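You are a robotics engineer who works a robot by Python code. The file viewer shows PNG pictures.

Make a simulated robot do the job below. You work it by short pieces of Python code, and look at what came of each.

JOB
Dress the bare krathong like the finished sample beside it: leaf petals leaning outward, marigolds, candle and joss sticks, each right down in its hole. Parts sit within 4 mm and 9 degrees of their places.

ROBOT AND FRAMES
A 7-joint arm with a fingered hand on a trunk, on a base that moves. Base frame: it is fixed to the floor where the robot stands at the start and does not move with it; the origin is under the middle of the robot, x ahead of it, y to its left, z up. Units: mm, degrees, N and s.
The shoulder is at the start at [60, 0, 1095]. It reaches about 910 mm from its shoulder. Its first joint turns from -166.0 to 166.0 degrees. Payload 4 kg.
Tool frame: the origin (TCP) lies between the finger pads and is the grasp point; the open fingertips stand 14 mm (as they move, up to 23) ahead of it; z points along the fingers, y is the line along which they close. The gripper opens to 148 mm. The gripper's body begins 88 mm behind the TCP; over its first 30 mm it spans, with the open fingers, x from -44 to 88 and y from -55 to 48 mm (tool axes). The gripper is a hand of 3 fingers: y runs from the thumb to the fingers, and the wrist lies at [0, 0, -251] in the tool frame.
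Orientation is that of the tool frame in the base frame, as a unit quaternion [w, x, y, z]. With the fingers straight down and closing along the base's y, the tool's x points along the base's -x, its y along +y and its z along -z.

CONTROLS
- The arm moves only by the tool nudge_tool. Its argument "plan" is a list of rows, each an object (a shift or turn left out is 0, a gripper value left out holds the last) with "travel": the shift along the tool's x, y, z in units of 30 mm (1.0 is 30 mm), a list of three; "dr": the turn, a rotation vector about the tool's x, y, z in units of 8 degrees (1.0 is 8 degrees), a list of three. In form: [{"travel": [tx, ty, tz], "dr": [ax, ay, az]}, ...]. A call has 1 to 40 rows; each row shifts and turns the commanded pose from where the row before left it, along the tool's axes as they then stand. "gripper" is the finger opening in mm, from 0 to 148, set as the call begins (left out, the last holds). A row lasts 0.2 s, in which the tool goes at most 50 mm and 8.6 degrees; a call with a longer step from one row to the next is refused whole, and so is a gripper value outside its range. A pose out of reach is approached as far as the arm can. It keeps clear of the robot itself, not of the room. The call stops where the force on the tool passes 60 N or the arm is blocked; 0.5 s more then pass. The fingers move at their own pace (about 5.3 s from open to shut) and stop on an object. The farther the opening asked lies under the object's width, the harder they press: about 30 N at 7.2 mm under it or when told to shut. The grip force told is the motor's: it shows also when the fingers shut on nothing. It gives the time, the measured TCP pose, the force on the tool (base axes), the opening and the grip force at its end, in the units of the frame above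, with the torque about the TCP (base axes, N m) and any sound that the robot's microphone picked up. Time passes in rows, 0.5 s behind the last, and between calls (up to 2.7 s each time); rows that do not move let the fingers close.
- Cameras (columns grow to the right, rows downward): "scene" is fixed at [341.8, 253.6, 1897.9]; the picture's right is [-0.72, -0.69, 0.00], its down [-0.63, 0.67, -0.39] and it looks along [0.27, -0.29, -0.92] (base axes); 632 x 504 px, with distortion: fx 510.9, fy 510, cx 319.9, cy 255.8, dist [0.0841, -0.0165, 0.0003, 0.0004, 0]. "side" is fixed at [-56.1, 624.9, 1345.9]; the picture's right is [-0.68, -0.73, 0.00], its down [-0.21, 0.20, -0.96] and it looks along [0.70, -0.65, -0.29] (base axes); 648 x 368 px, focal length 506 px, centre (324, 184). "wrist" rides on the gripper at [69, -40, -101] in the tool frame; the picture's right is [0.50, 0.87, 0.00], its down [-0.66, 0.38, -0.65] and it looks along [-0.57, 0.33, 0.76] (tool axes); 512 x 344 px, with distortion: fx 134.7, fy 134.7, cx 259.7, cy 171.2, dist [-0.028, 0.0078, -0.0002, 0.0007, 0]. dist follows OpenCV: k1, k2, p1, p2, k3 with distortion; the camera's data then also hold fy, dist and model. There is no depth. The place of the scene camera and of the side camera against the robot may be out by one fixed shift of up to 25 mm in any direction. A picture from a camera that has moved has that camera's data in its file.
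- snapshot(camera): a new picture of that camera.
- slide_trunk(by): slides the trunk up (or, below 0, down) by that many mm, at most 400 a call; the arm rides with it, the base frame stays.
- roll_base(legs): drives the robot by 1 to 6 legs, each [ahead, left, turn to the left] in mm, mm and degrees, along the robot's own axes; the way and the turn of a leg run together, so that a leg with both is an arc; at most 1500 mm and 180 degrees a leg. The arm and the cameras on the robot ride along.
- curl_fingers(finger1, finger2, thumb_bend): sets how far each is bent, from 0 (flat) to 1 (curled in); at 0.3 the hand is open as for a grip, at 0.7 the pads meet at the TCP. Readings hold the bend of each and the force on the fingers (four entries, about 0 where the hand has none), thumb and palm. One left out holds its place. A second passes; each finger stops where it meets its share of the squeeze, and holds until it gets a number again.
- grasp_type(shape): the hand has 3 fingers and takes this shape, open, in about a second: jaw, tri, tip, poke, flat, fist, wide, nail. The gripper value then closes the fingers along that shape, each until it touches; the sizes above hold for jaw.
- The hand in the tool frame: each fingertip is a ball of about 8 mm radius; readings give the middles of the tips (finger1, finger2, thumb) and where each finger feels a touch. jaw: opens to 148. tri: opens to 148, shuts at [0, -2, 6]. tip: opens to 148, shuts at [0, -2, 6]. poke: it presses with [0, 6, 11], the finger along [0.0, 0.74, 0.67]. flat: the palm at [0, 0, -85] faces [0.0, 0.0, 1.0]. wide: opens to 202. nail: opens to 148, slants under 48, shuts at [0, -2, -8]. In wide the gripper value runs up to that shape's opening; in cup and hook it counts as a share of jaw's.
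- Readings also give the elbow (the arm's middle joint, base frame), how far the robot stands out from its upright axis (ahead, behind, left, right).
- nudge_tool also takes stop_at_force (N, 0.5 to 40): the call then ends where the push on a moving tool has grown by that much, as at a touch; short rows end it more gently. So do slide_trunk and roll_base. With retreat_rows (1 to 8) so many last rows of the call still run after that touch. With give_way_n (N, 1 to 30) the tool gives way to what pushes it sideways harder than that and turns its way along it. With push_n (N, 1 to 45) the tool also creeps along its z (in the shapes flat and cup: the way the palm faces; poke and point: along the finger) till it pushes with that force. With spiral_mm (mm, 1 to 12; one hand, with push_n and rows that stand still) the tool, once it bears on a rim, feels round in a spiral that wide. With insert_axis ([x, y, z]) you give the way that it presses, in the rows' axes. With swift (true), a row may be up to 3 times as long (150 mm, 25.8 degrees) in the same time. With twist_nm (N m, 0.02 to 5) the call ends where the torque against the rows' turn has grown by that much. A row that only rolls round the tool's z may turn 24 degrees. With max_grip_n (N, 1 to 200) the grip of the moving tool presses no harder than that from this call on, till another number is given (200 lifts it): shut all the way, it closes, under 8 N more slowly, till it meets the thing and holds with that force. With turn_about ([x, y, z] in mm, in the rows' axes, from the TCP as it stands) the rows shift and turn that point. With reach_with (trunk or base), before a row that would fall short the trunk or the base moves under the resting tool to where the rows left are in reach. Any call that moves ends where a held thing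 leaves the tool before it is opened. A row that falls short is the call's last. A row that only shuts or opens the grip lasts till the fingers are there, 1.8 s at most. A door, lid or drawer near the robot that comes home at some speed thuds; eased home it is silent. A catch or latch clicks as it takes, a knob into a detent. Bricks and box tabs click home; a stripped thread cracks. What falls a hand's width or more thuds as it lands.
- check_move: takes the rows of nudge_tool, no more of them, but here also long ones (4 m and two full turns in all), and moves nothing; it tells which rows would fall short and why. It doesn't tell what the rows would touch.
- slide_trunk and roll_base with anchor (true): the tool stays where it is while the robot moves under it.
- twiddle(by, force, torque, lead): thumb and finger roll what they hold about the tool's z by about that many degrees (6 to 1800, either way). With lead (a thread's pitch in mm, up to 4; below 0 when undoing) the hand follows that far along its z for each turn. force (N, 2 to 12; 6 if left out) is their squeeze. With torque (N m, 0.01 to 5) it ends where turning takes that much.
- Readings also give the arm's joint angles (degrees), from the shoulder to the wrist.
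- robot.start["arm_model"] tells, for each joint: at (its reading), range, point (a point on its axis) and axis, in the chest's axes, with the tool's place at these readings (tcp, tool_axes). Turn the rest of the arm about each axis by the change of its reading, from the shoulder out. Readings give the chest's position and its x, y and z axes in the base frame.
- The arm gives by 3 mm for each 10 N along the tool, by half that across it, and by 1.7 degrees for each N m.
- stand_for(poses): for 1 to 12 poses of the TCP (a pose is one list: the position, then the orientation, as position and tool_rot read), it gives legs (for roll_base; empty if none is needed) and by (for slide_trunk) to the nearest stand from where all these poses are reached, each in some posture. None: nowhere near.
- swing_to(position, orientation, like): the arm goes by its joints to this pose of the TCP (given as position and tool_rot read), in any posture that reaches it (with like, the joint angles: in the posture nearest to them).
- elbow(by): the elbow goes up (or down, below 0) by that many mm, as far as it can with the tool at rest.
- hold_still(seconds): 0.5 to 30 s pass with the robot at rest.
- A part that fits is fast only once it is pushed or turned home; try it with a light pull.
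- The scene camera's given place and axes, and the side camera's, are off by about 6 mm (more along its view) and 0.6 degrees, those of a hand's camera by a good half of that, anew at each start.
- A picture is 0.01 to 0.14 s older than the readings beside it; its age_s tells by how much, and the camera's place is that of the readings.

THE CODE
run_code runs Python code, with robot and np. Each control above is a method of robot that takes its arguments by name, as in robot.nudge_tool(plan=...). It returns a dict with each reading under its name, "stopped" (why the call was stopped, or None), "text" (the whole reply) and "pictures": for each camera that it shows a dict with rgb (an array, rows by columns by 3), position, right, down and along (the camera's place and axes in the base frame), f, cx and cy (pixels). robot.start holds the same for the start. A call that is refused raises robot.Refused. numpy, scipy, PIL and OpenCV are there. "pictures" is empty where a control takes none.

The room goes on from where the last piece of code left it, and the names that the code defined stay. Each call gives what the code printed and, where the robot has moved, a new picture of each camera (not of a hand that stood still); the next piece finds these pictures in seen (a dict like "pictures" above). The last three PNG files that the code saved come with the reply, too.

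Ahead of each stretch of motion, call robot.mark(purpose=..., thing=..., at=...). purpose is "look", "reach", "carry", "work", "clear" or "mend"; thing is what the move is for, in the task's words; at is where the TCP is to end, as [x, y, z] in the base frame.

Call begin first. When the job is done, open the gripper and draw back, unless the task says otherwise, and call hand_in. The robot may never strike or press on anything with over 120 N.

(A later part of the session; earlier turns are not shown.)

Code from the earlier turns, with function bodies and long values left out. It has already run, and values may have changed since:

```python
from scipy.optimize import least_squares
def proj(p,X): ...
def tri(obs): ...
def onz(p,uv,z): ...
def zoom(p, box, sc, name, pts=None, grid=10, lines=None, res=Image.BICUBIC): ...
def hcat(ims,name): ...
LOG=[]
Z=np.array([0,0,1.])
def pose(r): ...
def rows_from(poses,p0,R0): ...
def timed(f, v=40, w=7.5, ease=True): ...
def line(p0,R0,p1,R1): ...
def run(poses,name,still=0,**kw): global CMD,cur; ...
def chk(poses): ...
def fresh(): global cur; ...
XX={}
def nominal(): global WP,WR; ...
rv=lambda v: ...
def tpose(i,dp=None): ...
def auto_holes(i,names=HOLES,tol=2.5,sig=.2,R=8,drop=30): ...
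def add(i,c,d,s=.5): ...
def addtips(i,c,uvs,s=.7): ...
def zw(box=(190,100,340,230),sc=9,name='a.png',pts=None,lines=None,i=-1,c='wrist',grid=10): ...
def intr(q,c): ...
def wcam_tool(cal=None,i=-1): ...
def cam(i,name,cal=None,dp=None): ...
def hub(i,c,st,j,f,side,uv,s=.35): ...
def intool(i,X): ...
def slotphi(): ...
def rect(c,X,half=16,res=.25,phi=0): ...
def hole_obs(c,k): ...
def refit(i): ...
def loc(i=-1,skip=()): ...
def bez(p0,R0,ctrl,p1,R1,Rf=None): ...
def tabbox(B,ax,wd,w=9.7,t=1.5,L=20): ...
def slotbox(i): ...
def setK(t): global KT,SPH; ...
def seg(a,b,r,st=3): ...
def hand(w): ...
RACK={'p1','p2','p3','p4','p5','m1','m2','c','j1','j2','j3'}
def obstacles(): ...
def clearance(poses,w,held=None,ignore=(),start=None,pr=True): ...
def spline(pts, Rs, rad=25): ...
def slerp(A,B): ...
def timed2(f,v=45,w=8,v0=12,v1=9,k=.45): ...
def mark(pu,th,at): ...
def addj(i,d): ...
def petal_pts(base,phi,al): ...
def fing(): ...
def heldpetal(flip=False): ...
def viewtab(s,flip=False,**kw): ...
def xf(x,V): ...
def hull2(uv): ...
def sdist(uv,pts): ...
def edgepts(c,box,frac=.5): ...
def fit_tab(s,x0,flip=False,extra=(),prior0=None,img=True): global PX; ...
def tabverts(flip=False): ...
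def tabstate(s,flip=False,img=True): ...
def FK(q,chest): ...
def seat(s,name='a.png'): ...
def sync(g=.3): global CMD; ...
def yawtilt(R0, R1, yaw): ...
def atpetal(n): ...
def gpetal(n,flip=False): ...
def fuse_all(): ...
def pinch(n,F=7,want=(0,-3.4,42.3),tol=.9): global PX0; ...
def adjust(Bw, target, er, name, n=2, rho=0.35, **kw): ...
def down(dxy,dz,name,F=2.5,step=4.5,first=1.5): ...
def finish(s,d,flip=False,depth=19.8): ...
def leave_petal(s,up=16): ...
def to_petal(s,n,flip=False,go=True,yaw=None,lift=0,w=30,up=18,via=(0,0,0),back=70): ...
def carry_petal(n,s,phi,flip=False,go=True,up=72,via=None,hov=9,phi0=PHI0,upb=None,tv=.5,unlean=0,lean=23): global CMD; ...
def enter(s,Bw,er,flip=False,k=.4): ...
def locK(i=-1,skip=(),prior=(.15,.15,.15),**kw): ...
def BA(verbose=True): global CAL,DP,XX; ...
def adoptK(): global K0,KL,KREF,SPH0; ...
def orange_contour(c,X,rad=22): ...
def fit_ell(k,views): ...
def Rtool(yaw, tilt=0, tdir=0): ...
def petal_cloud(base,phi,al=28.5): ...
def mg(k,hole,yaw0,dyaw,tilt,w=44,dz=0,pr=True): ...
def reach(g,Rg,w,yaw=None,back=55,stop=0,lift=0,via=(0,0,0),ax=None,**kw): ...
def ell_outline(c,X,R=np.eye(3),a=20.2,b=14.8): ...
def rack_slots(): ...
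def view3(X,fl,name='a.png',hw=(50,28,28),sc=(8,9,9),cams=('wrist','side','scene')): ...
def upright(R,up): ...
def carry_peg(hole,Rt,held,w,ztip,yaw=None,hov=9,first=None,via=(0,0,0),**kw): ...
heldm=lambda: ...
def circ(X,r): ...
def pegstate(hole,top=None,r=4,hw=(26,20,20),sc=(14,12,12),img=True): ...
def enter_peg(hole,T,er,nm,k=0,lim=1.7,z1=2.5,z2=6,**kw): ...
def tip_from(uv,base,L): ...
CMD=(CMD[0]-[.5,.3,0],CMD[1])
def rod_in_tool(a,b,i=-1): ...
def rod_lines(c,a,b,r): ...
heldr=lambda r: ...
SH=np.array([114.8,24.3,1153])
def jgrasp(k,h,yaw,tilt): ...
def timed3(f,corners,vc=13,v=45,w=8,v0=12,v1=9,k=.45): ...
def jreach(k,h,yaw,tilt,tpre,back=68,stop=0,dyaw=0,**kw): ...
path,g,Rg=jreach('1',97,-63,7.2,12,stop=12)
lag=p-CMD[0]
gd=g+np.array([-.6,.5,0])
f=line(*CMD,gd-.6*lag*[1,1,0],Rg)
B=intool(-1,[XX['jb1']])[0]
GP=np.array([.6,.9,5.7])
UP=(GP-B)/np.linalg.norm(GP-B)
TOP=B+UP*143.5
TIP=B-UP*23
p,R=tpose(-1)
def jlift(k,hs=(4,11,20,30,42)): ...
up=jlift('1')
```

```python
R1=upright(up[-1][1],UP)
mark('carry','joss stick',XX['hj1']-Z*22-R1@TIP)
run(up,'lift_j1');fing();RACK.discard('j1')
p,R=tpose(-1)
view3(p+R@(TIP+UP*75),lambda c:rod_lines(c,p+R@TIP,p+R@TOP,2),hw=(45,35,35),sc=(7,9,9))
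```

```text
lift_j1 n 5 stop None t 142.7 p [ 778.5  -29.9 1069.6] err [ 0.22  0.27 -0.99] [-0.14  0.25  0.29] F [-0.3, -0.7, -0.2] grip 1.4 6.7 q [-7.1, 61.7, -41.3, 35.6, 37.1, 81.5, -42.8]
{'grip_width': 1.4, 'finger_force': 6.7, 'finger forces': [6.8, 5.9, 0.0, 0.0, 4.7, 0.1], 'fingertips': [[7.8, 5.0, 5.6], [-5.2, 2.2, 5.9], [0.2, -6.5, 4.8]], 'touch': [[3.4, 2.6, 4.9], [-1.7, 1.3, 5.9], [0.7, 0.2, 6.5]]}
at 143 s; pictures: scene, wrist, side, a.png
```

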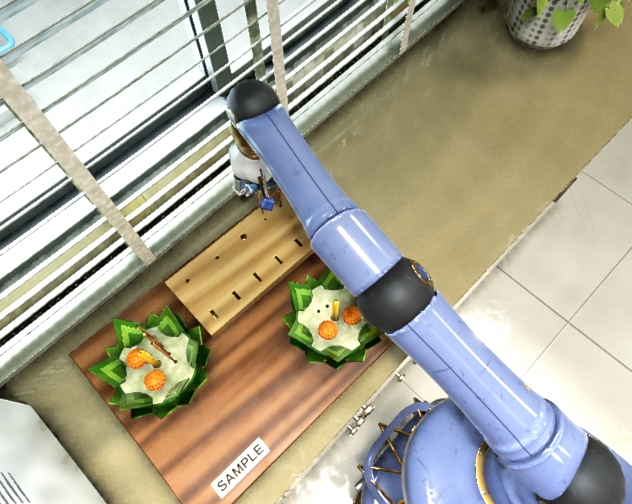

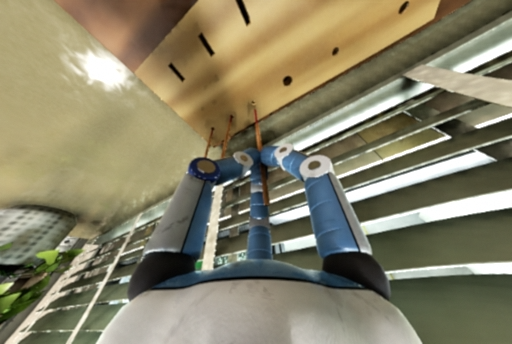

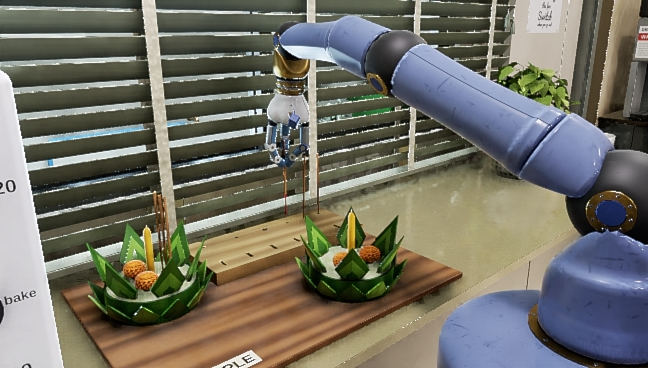

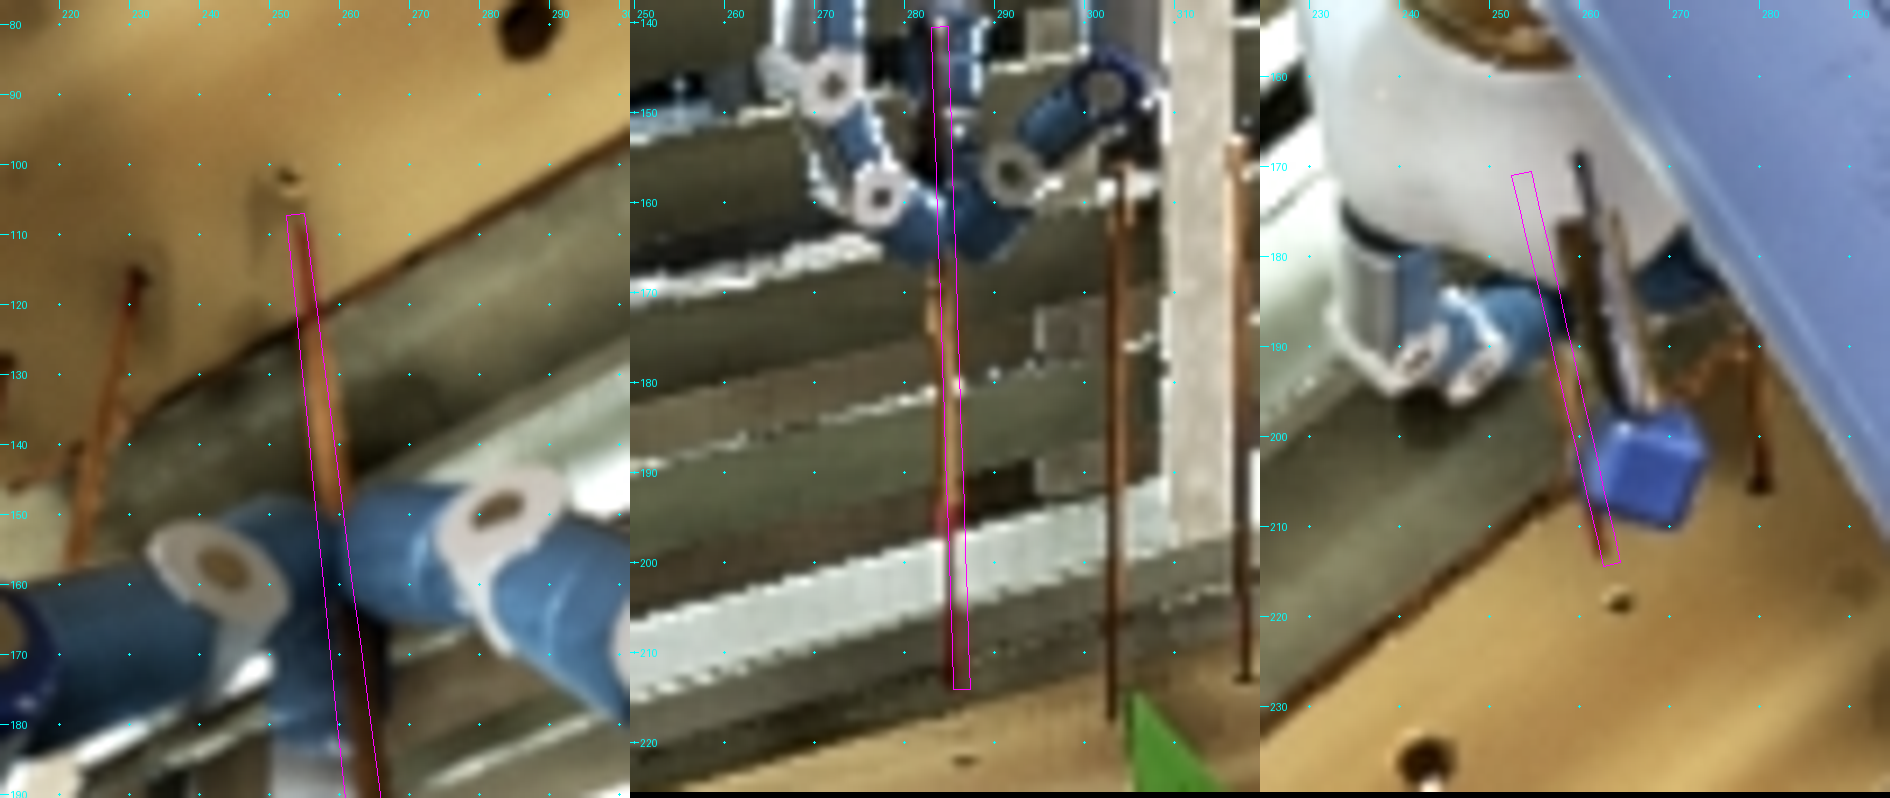

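```python
def avgpics(n=6,cams=('wrist','side','scene')):
    for c in cams:
        A=[LOG[-1]['pictures'][c]['rgb'].astype(float)]+[robot.snapshot(camera=c)['pictures'][c]['rgb'].astype(float) for _ in range(n-1)]
        print(c,'noise',np.std(A,0).mean())
        LOG[-1]['pictures'][c]=dict(LOG[-1]['pictures'][c],rgb=np.mean(A,0).round().astype(np.uint8))
r=robot.snapshot(camera='wrist');print(r.get('t'), np.abs(r['pictures']['wrist']['rgb'].astype(float)-LOG[-1]['pictures']['wrist']['rgb']).mean())
p,R=tpose(-1)
view3(p+R@TIP,lambda c:rod_lines(c,p+R@TIP,p+R@TOP,1.5),hw=(14,14,14),sc=(22,22,22))
```

```text
None 10.790587905765504
at 143 s; pictures: a.png
```

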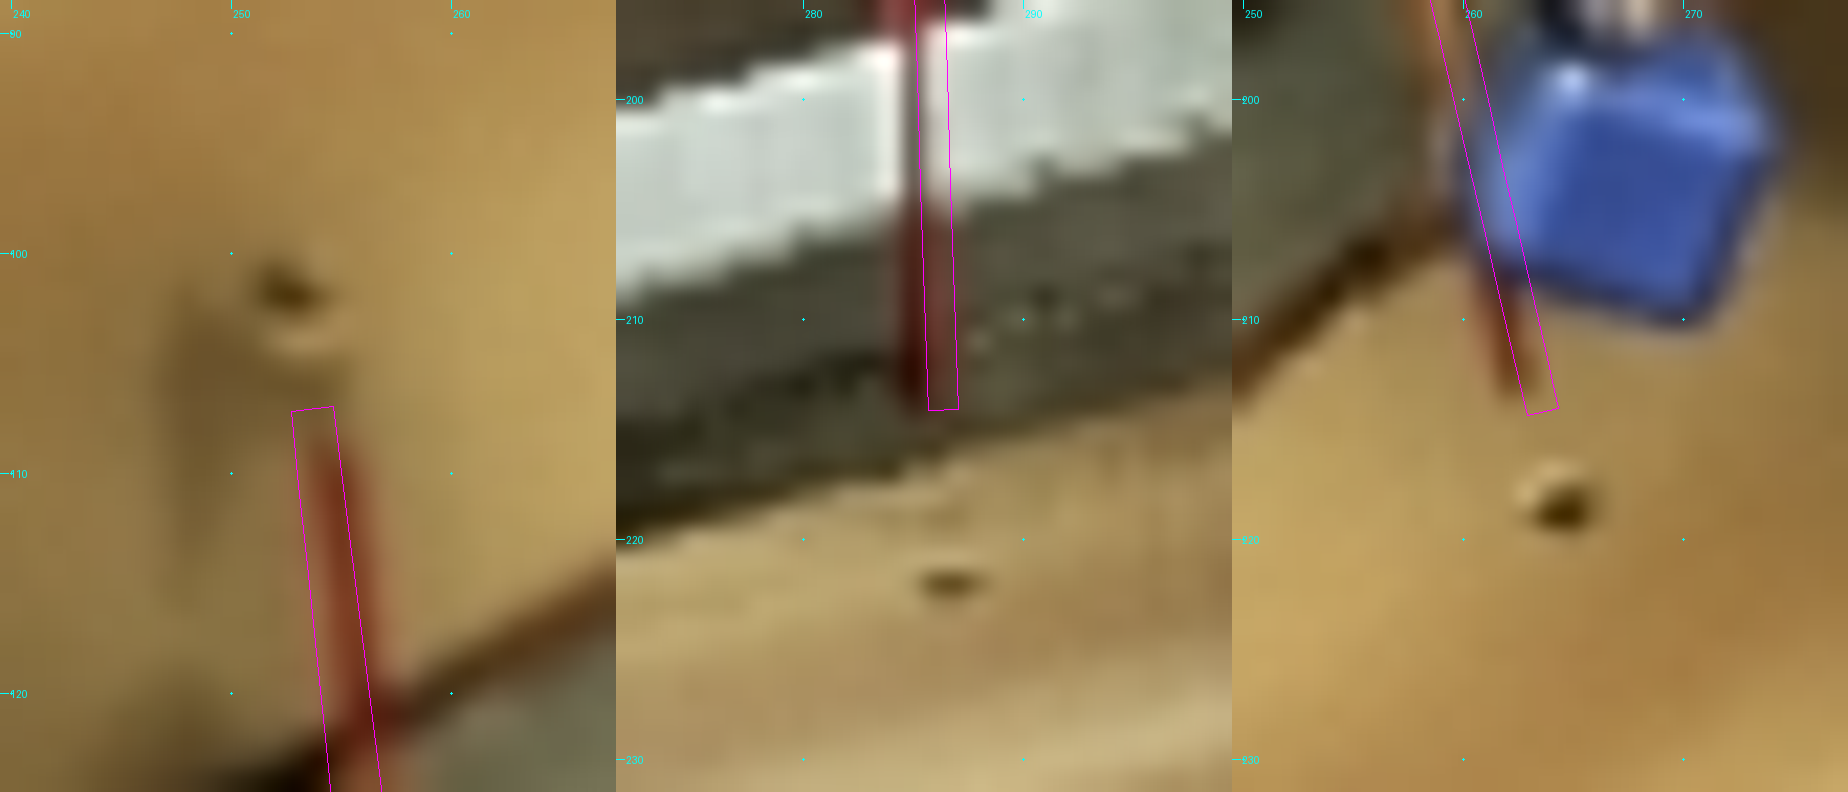

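```python
cs={c:cam(-1,c) for c in('wrist','side','scene')}
Tw,res=tri([(cs['wrist'],np.array([254.35,108.3])),(cs['side'],np.array([285.1,213.8])),(cs['scene'],np.array([262.35,213.3]))]);print(Tw,res)
Hw,res=tri([(cs['wrist'],np.array([252.8,102.1])),(cs['side'],np.array([286.6,222.0])),(cs['scene'],np.array([264.3,218.3]))]);print(Hw,res,XX['jb1'])
t_=intool(-1,[Tw])[0];print(t_,TIP,np.linalg.norm(t_-GP))
ims=[]
for c in cs:
    u,v=proj(cs[c],Tw)[0].round().astype(int)
    a=robot.snapshot(camera=c)['pictures'][c]['rgb']
    for im in (cs[c]['rgb'],a):
        ims.append(zoom(im,(u-7,v-22,u+7,v+18),20,None))
hcat(ims,'a.png')
```

```text
[782.54 -29.6  944.13] [array([0.61, 0.29]), array([0.31, 0.  ]), array([0.16, 0.14])]
[779.43 -29.9  925.45] [array([0.37, 0.17]), array([ 0.03, -0.01]), array([0.27, 0.07])] [779.96 -29.31 925.44]
[  8.96 -11.92 125.33] [ 10.06 -14.75 124.89] 120.6044112883888
at 143 s; pictures: a.png
```

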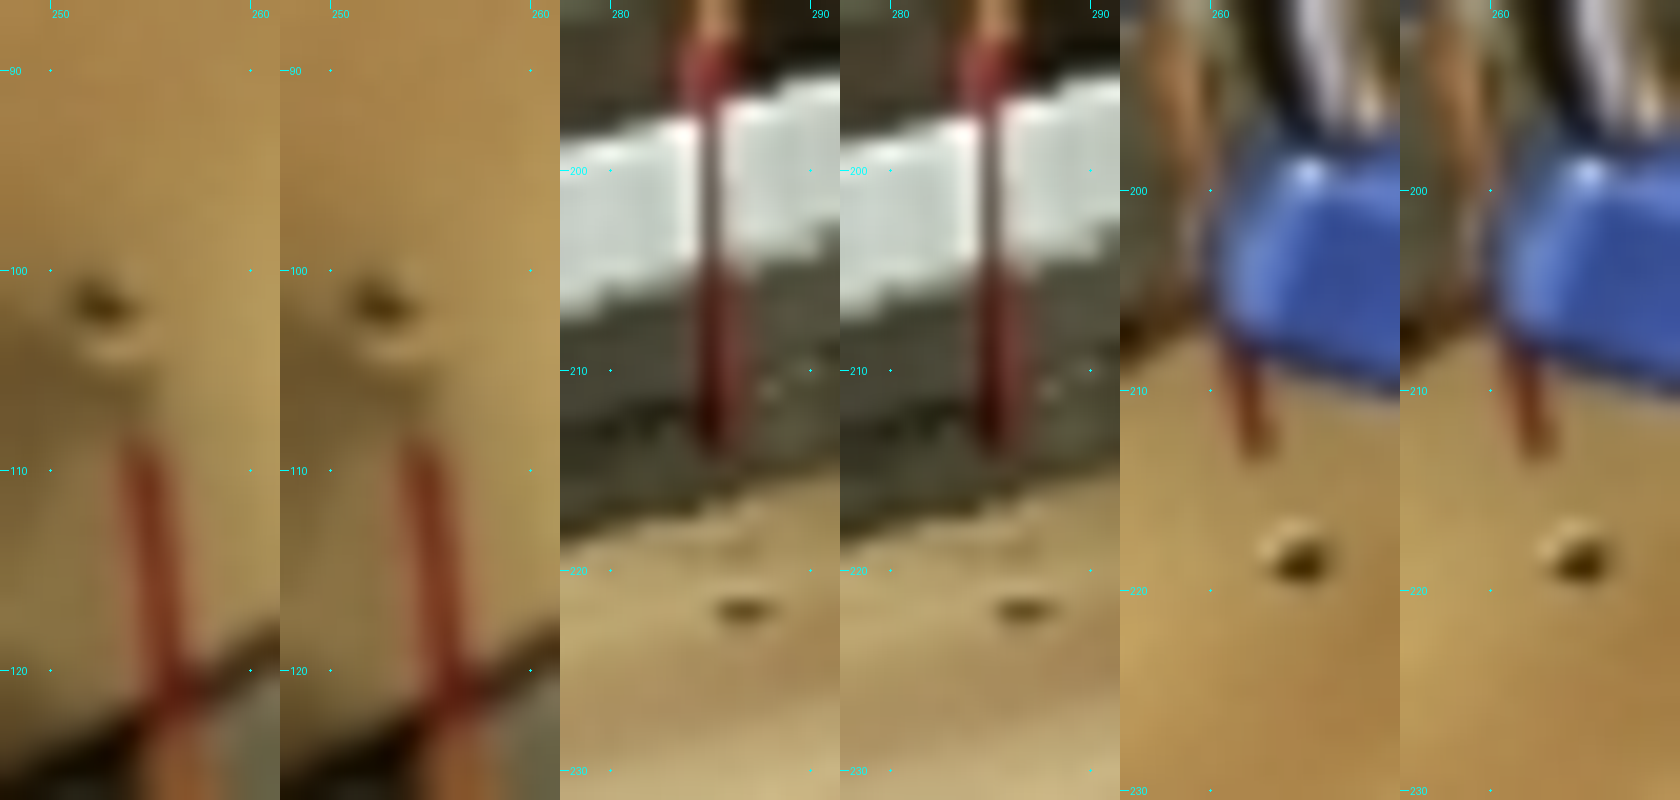

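```python
LJ=120.6
TIP,UP=tip_from(np.array([254.35,108.4]),GP,LJ);TOP=GP+UP*46.5;print(TIP,UP,proj(wcam_tool(),[TOP]))
sync()
for yaw in(-63,-70):
    R1=upright(Rtool(yaw),UP);e=(XX['hj1']-Z*23-R1@TIP,R1)
    clearance([e],1,start=e);clearance([e],20,start=e)
path=carry_peg('hj1',Rtool(-63),heldr(2),1,1032,yaw=0,hov=22,first=np.array([-70,8,85]))
chk(path)
for p,R in path:print(p,p+R@TIP)
```

```text
[  8.76 -12.9  125.23] [-0.07  0.11 -0.99] [[264.48 204.14]]
clear 1 {'hc': (12.3, 0)}
clear 1 {'hc': (10.0, 0)}
clear 1 {'hc': (14.1, 0)}
clear 1 {'hc': (12.2, 0)}
clear 11 {'s1': (28.0, 10), 'hm1': (25.0, 10), 'hc': (26.1, 10), 'kr': (20.0, 10), 'rack': (20.7, 0)}
every row is in reach
fingertips at the last pose, as now bent (base frame): [[544.0, 14.0, 1082.0], [548.0, 1.0, 1082.0], [538.0, 2.0, 1082.0]]
[ 765.77  -28.8  1085.67] [769.53 -28.49 959.53]
[ 742.29  -26.11 1114.18] [745.81 -25.75 988.03]
[ 711.18  -22.28 1144.45] [ 714.39  -21.84 1018.3 ]
[ 669.87  -16.13 1156.11] [ 672.6   -15.58 1029.94]
[ 626.57   -9.26 1156.81] [ 628.81   -8.59 1030.64]
[ 583.27   -2.39 1157.51] [ 585.02   -1.61 1031.33]
[ 546.65    3.42 1148.09] [ 547.93    4.32 1021.9 ]
[ 541.36    4.26 1122.67] [542.64   5.16 996.48]
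[ 541.36    4.26 1105.61] [542.64   5.16 979.42]
[ 541.36    4.26 1094.6 ] [542.64   5.16 968.41]
[ 541.36    4.26 1087.5 ] [542.64   5.16 961.31]
at 143 s; pictures: scene, wrist, side
```

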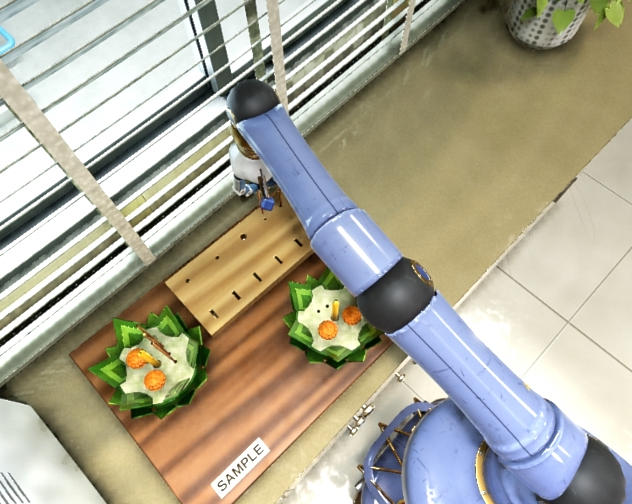

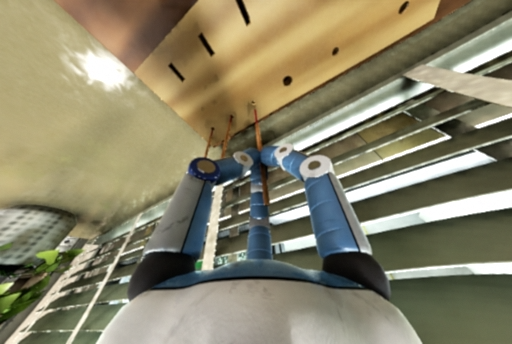

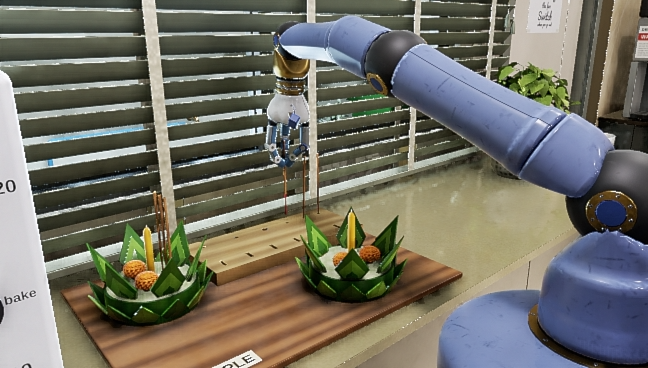

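```python
run(path,'hov_j1');fing();locK(skip=['hj2']);d,er,T=pegstate('hj1',top=167,r=2.7,hw=(22,20,20),sc=(18,10,10))
```

```text
hov_j1 n 11 stop None t 145.2 p [ 542.9    4.  1088. ] err [ 1.54 -0.26  0.5 ] [ 0.08 -0.07 -0.1 ] F [0.2, -0.1, -0.5] grip 1.4 7.3 q [-46.6, 18.9, -58.2, 110.8, 21.1, 53.0, -47.9]
{'grip_width': 1.4, 'finger_force': 7.3, 'finger forces': [7.0, 5.9, 0.1, 0.0, 4.9, 0.0], 'fingertips': [[7.8, 5.0, 5.6], [-6.1, 3.3, 5.7], [0.2, -6.5, 4.8]], 'touch': [[2.9, 3.7, 5.0], [-0.9, 1.8, 5.6], [0.9, -0.2, 6.5]]}
K [-15.97  -0.33 -11.65] dp [ 0.3   0.15  0.13  0.01 -0.03  0.01] wr.hj1:0.16 wr.hj3:0.11 sc.hj3:0.05
tip-hole [ 0.56  0.11 22.2 ] tilt [ 0.13 -0.05  0.  ] lag [ 0.46 -0.16  0.2 ]
at 145 s; pictures: scene, wrist, side, a.png
```

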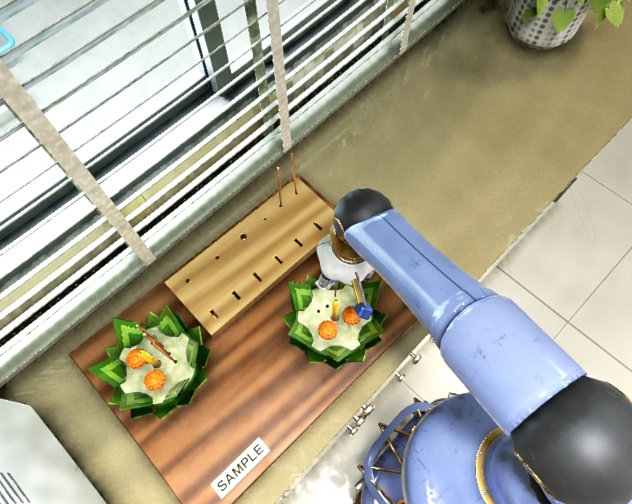

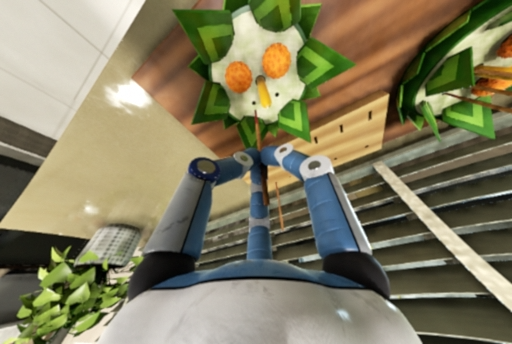

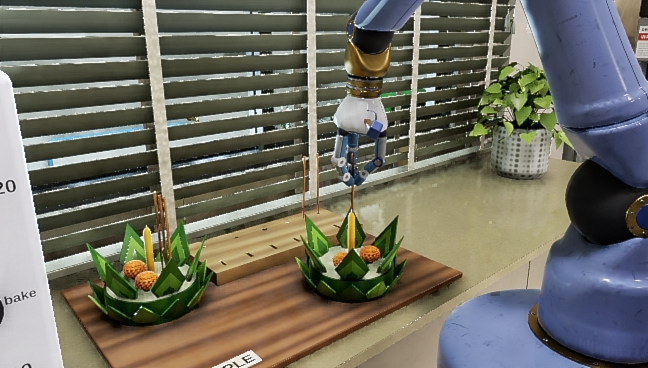

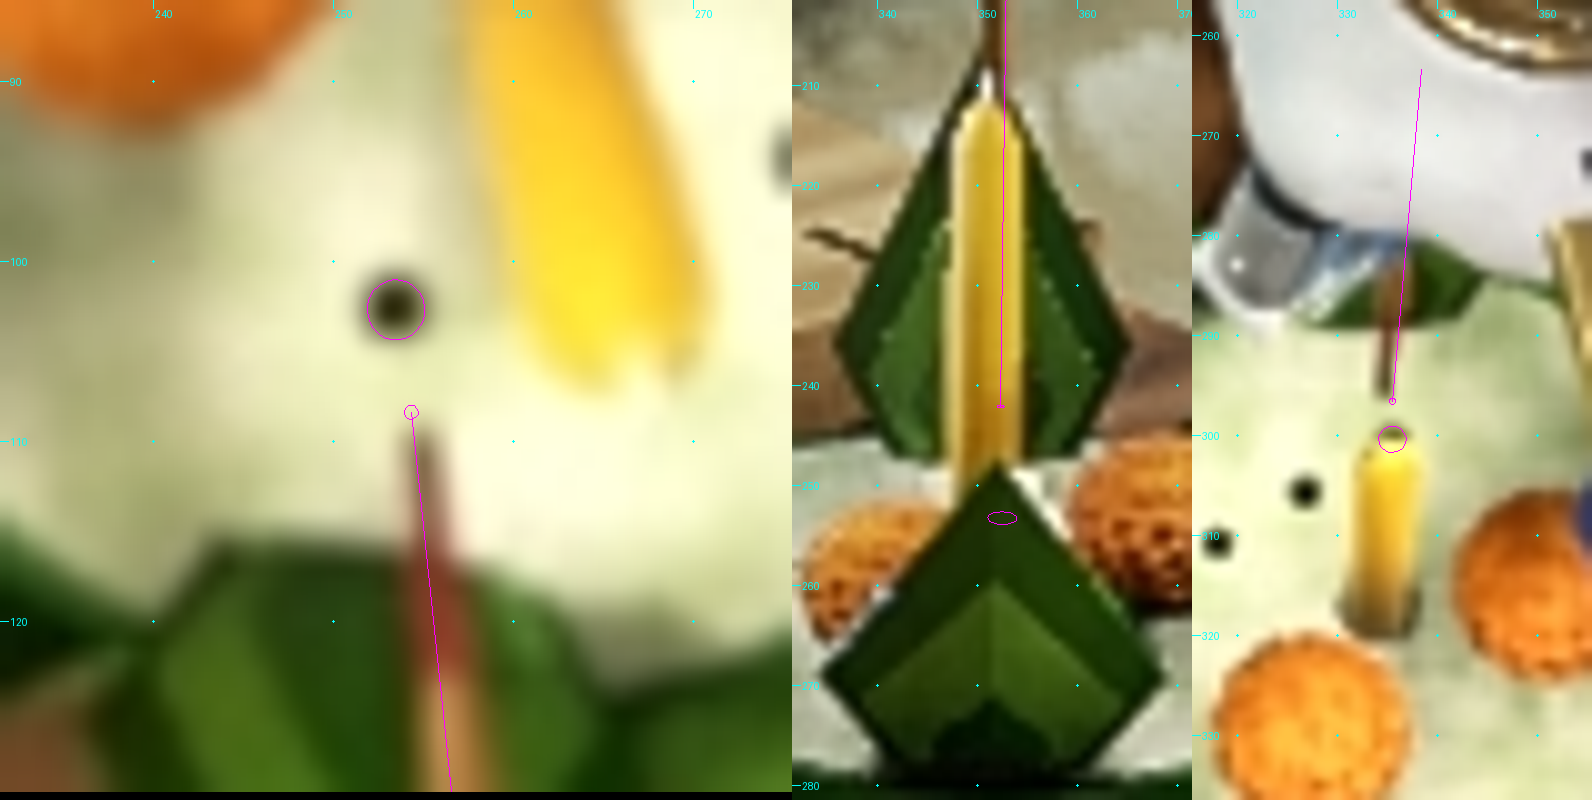

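```python
from scipy.special import erf
def fit_end(img,uv,dirv,wid,gam=1.0,back=5.5,ahead=2.6,side=3.2,ch=(.3,.6,.1),pr=False):
    # end of a thin dark rod; dirv points from the end along the rod (picture axes)
    g=((img.astype(float)/255)@np.array(ch))**gam;d=np.array(dirv,float);d/=np.linalg.norm(d);n=np.array([d[1],-d[0]]);uv=np.array(uv,float)
    for it in range(2):
        yy,xx=np.mgrid[int(uv[1])-9:int(uv[1])+10,int(uv[0])-9:int(uv[0])+10];Q=np.stack([xx-uv[0],yy-uv[1]],-1);s,t=Q@d,Q@n
        m=(s<back)&(s>-ahead)&(abs(t)<side);s,t,y=s[m],t[m],g[yy[m],xx[m]]
        Ph=lambda x:.5+.5*erf(x/2**.5)
        def f(x):
            a=Ph((s-x[0])/x[2])*(Ph((t-x[1]+wid/2)/x[2])-Ph((t-x[1]-wid/2)/x[2]));bg=x[4]+x[5]*s+x[6]*t
            return bg-a*x[3]-y
        r=least_squares(f,[0,0,.6,.5,y.max(),0,0]);uv=uv+d*r.x[0]+n*r.x[1]
    if pr:print('  ',uv,'sig %.2f c %.2f bg %.2f rms %.3f'%(r.x[2],r.x[3],r.x[4],np.std(r.fun)))
    return uv
def end_in(c,uv=None,i=-1,**kw):
    cc=cam(i,c);p,R=tpose(i);T=p+R@TIP;a,b=proj(cc,[T,T+R@UP*15]);L=rod_lines(cc,T,T+R@UP*15,1.5)[2]
    return fit_end(cc['rgb'],a if uv is None else uv,b-a,np.linalg.norm(L[0]-L[1]),pr=True,**kw)
for gam in(1,2.2):
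    print('gam',gam)
    end_in('wrist',i=-2,gam=gam);end_in('scene',(262.35,213.3),i=-2,gam=gam,back=4)
    a=end_in('wrist',(254.7,109.2),gam=gam);b=end_in('scene',(334.7,296.2),gam=gam,ahead=2.1)
    Tw,res=tri([(cam(-1,'wrist'),a),(cam(-1,'scene'),b)]);print(Tw-XX['hj1'],res)
    t_,u_=tip_from(a,GP,LJ);p,R=tpose(-1);print('wrist only',p+R@t_-XX['hj1'],'scene on z',onz(cam(-1,'scene'),b,(p+R@t_)[2])-XX['hj1'])
hcat([zoom(LOG[i]['pictures']['wrist'],(250,185,280,215),16,None) for i in(-3,-2,-1)],'a.png')
```

```text
gam 1
   [254.7 108.6] sig 0.75 c 0.26 bg 0.46 rms 0.022
   [262.55 213.44] sig 0.49 c 0.29 bg 0.54 rms 0.012
   [254.8  109.37] sig 0.67 c 0.53 bg 0.93 rms 0.036
   [334.58 296.2 ] sig 0.37 c 0.59 bg 0.89 rms 0.024
[ 3.54 -0.64 18.17] [array([ 0.1, -0.2]), array([ 0.06, -0.17])]
wrist only [ 2.21 -0.16 22.21] scene on z [ 2.53  0.75 22.21]
gam 2.2
   [254.57 107.29] sig 0.91 c 0.20 bg 0.20 rms 0.016
   [262.58 213.6 ] sig 0.56 c 0.23 bg 0.26 rms 0.011
   [254.8  109.24] sig 0.84 c 0.98 bg 0.87 rms 0.046
   [334.49 296.47] sig 0.45 c 0.80 bg 0.78 rms 0.038
[ 3.55 -0.51 17.39] [array([ 0.16, -0.31]), array([ 0.09, -0.26])]
wrist only [ 2.04 -0.06 22.21] scene on z [ 2.29  1.27 22.21]
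at 145 s; pictures: a.png
```

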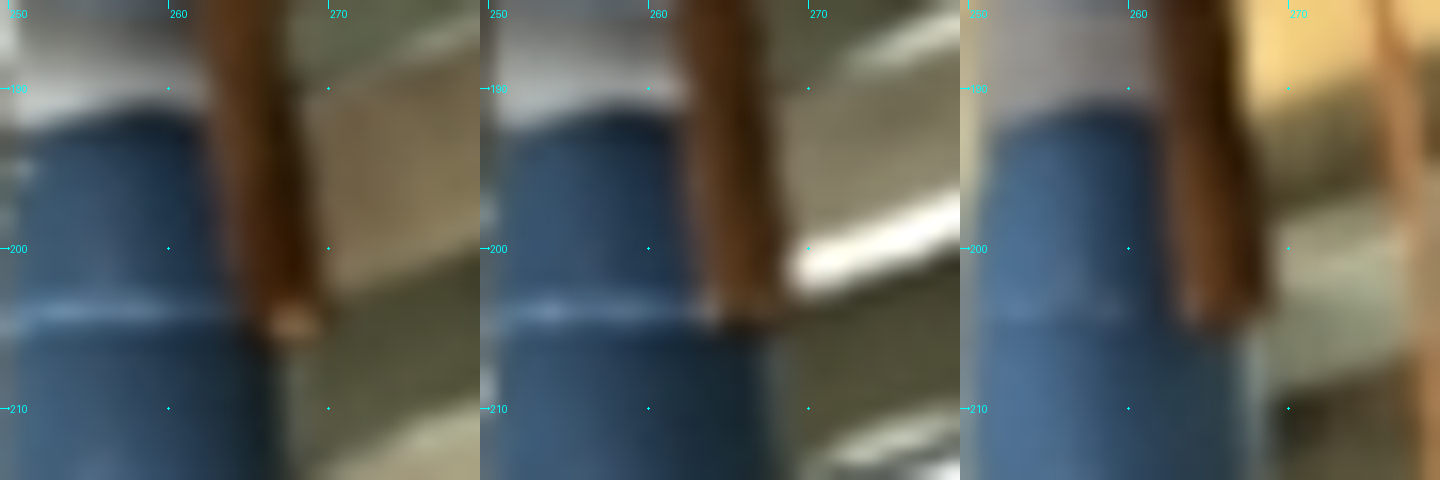

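```python
p,R=tpose(-1);wc=cam(-1,'wrist')
o1,o3=hole_obs(wc,'hj1'),hole_obs(wc,'hj3');print(o1,o3)
GP=np.array([.6,.9,5.7])+.9*np.array([.5,.87,0])
def set_tip(uv,extra=.85):
    global TIP,UP,TOP
    p,R=tpose(-1);t_,u_=tip_from(np.array(uv),GP,LJ);a=(p+R@t_-cam(-1,'wrist')['position'])*[1,1,0];a/=np.linalg.norm(a)
    TIP=t_+(a*extra)@R;UP=(GP-TIP)/np.linalg.norm(GP-TIP);TOP=GP+UP*46.5;print('az',a,'top px',proj(wcam_tool(),[TOP]))
set_tip((254.8,109.33))
d,er,T=pegstate('hj1',img=False)
sync();adjust(T,XX['hj1']+Z*3,er*0,'adj_j1',n=3);locK(skip=['hj1','hj2']);d,er,T=pegstate('hj1',top=167,r=2.7,hw=(22,20,20),sc=(18,10,10))
print(hole_obs(cam(-1,'wrist'),'hj3'))
```

```text
(array([253.49, 102.57]), array([-0.22,  0.13,  0.  ]), np.float64(0.874977267980142)) (array([276.53,  94.19]), array([ 0.08, -0.14,  0.  ]), np.float64(0.8331703352943827))
az [ 0.88 -0.47 -0.  ] top px [[265.84 203.51]]
tip-hole [ 2.89 -0.52 22.27] tilt [-0.52 -0.92  0.  ] lag [ 0.46 -0.16  0.2 ]
adj_j1 n 3 stop None t 146.2 p [ 538.2    5.2 1069.8] err [-0.52  0.51  1.47] [-0.11 -0.09 -0.08] F [0.4, -0.2, 0.4] grip 1.4 7.1 q [-45.5, 19.8, -56.8, 113.3, 22.7, 49.8, -49.3]
K [-15.97  -0.34 -11.63] dp [ 0.2   0.33  0.07  0.03 -0.02 -0.  ] wr.hj3:0.08 sc.hj3:0.06
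tip-hole [-0.74  0.21  3.96] tilt [-0.69 -0.96  0.  ] lag [-0.61  0.5   1.05]
(array([279.07, 100.46]), array([-0.08, -0.1 ,  0.  ]), np.float64(0.7468694725391056))
at 146 s; pictures: scene, wrist, side, a.png
```

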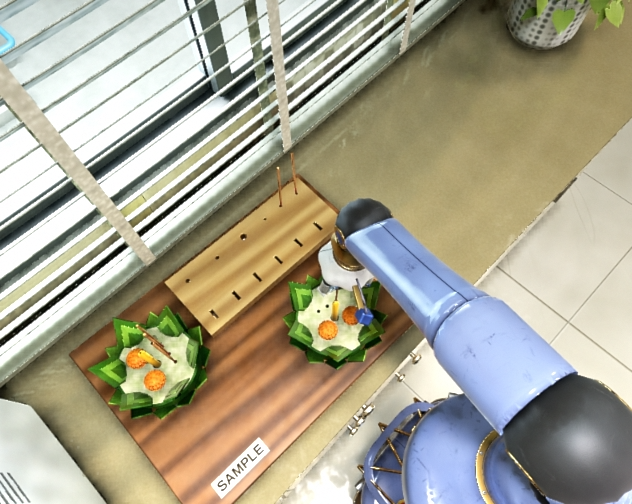

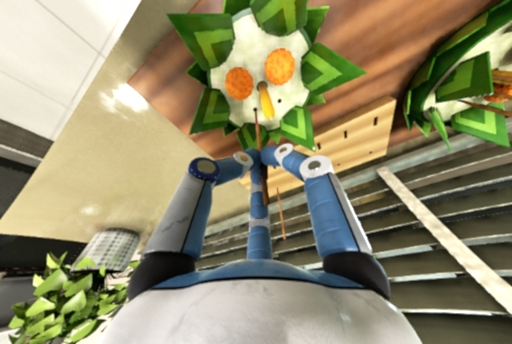

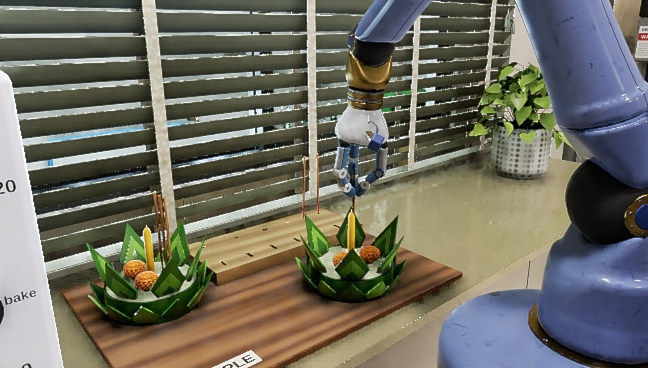

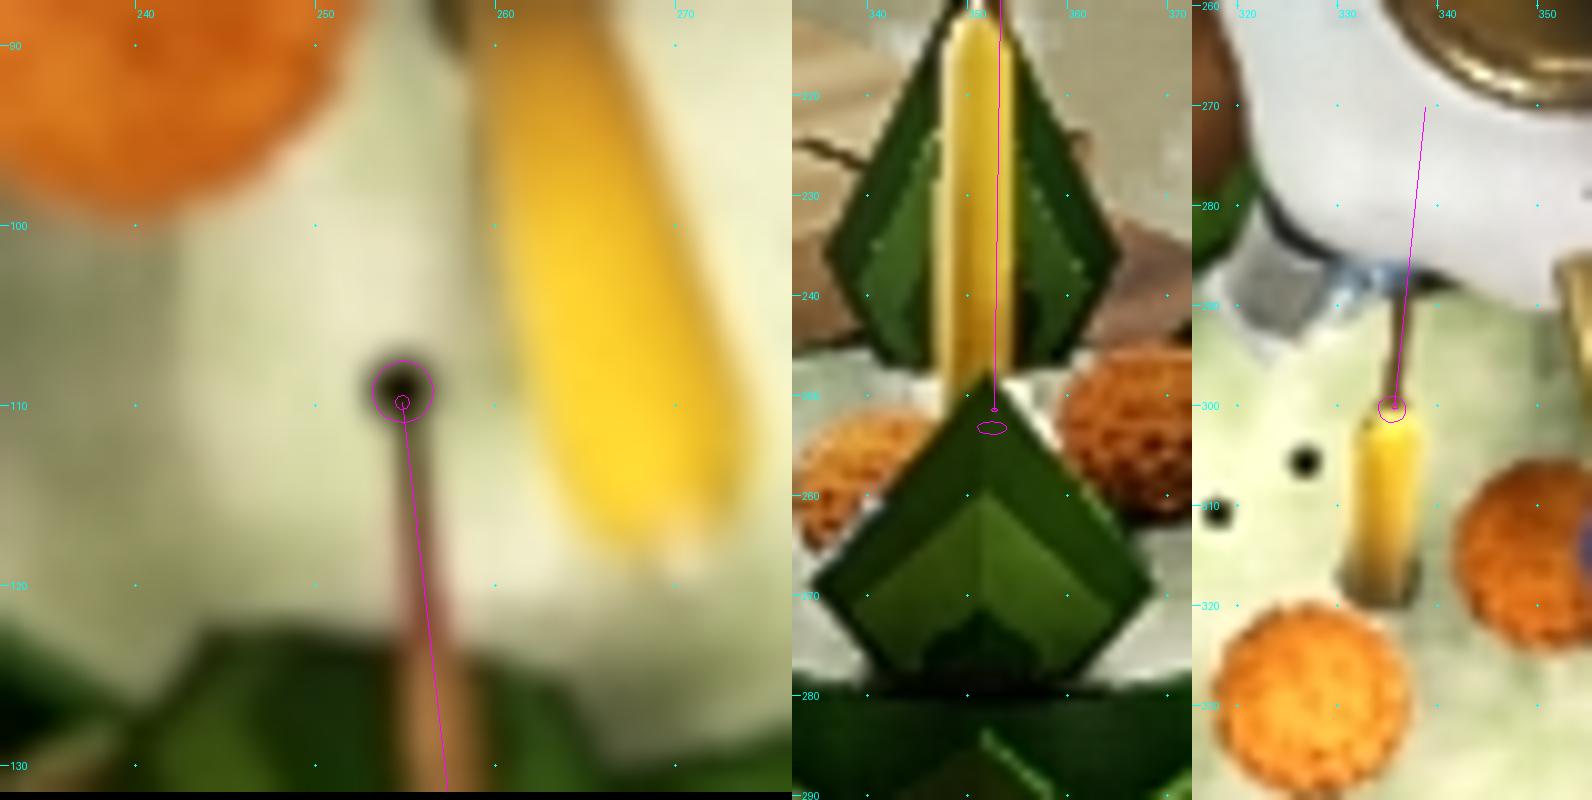

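```python
down(np.array([.05,-.25]),9,'ins_j1',F=2.2,step=3.8);locK(skip=['hj1','hj2']);d,er,T=pegstate('hj1',top=167,r=2.7,hw=(22,20,20),sc=(18,10,10));fing()
```

```text
ins_j1 n 3 stop None t 147.3 p [ 537.6    4.3 1058.6] err [-1.17 -0.14 -0.73] [-0.06  0.01 -0.08] F [0.4, -0.6, -0.1] grip 2.3 7.5 q [-44.7, 20.5, -55.8, 114.4, 23.7, 48.2, -50.1]
K [-15.97  -0.36 -11.63] dp [ 0.22  0.69  0.08  0.05 -0.02  0.  ] wr.hj3:0.12 sc.hj3:0.06
tip-hole [-1.68  0.36 -7.06] tilt [-0.63 -0.94  0.  ] lag [-1.54  0.74 -0.97]
{'grip_width': 2.3, 'finger_force': 7.5, 'finger forces': [7.1, 6.3, 0.1, 0.0, 4.6, 0.0], 'fingertips': [[7.8, 5.0, 5.6], [-6.4, 3.4, 5.3], [0.2, -6.5, 4.8]], 'touch': [[3.7, 3.4, 4.7], [-1.4, 1.6, 4.6], [1.8, 0.3, 5.0]]}
at 147 s; pictures: scene, wrist, side, a.png
```

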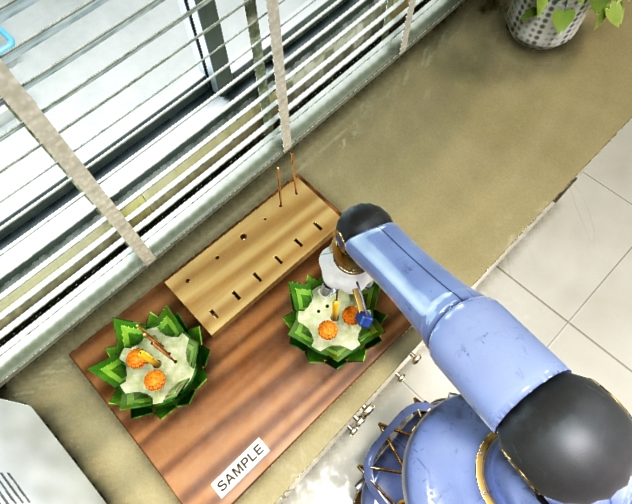

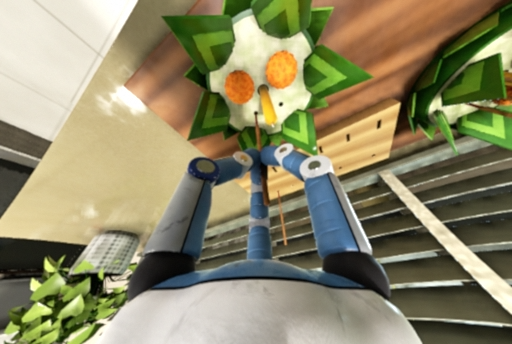

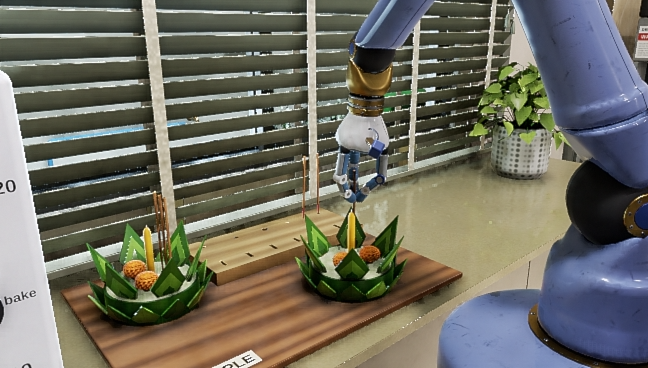

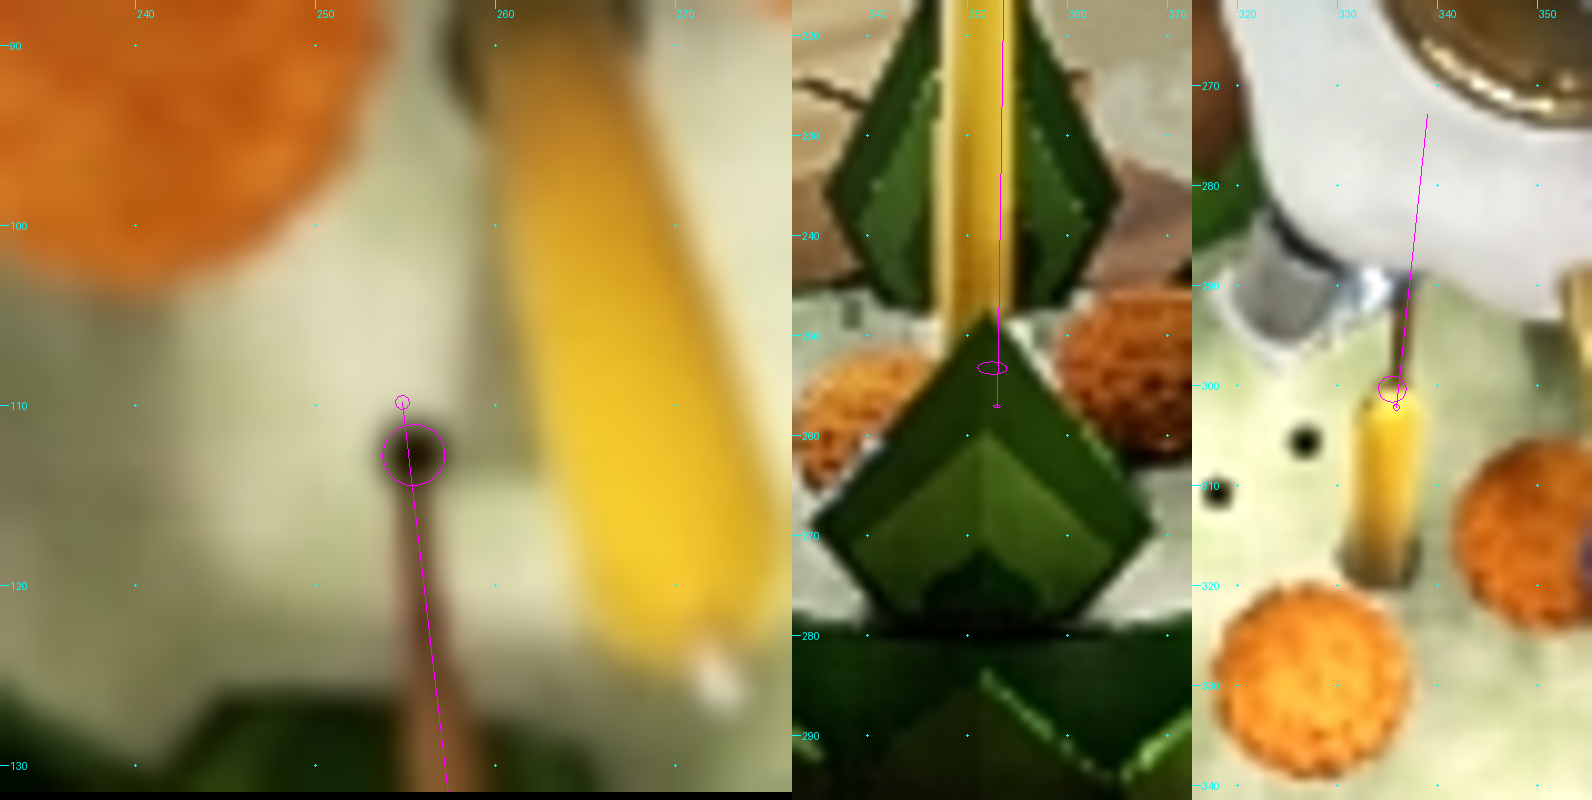

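```python
def seat_stick(hole,depth,name,skip):
    p,R=tpose(-1);G=p+R@GP-XX[hole];lag=p-CMD[0];dxy=-(G-.5*lag)[:2];dz=depth+(CMD[0]+R@TIP-XX[hole])[2];print('grip-hole',G,dxy,dz)
    p0,R0=CMD;n=int(np.ceil(dz/4.5))
    run([(p0+np.r_[dxy*min(1,(k+1)/2),-dz*(k+1)/n],R0) for k in range(n)],name,stop_at_force=2.2)
    locK(skip=skip);r=pegstate(hole,top=167,r=2.7,hw=(22,20,20),sc=(18,10,10));fing();return r
d,er,T=seat_stick('hj1',21.3,'seat_j1',['hj1','hj2'])
```

```text
grip-hole [ -3.65   1.68 113.53] [ 2.88 -1.31] 15.209899831102167
seat_j1 n 4 stop None t 148.6 p [ 542.6    5.1 1043.3] err [ 0.95  1.96 -0.83] [-0.05  0.01 -0.17] F [0.7, -0.3, -0.5] grip 2.3 7.1 q [-42.2, 22.7, -53.6, 114.5, 26.2, 46.6, -52.1]
K [-15.97  -0.35 -11.63] dp [ 0.24  0.46  0.1   0.03 -0.02 -0.  ] wr.hj3:0.09 sc.hj3:0.05
tip-hole [  3.29  -0.28 -22.01] tilt [-0.64 -0.98  0.  ] lag [ 0.44  1.45 -0.71]
{'grip_width': 2.3, 'finger_force': 7.1, 'finger forces': [7.0, 6.3, 0.0, 0.0, 4.2, 0.0], 'fingertips': [[7.8, 5.0, 5.6], [-6.4, 3.4, 5.3], [0.2, -6.5, 4.8]], 'touch': [[2.7, 3.3, 5.4], [-1.3, 2.6, 5.0], [0.7, 0.1, 5.7]]}
at 149 s; pictures: scene, wrist, side, a.png
```

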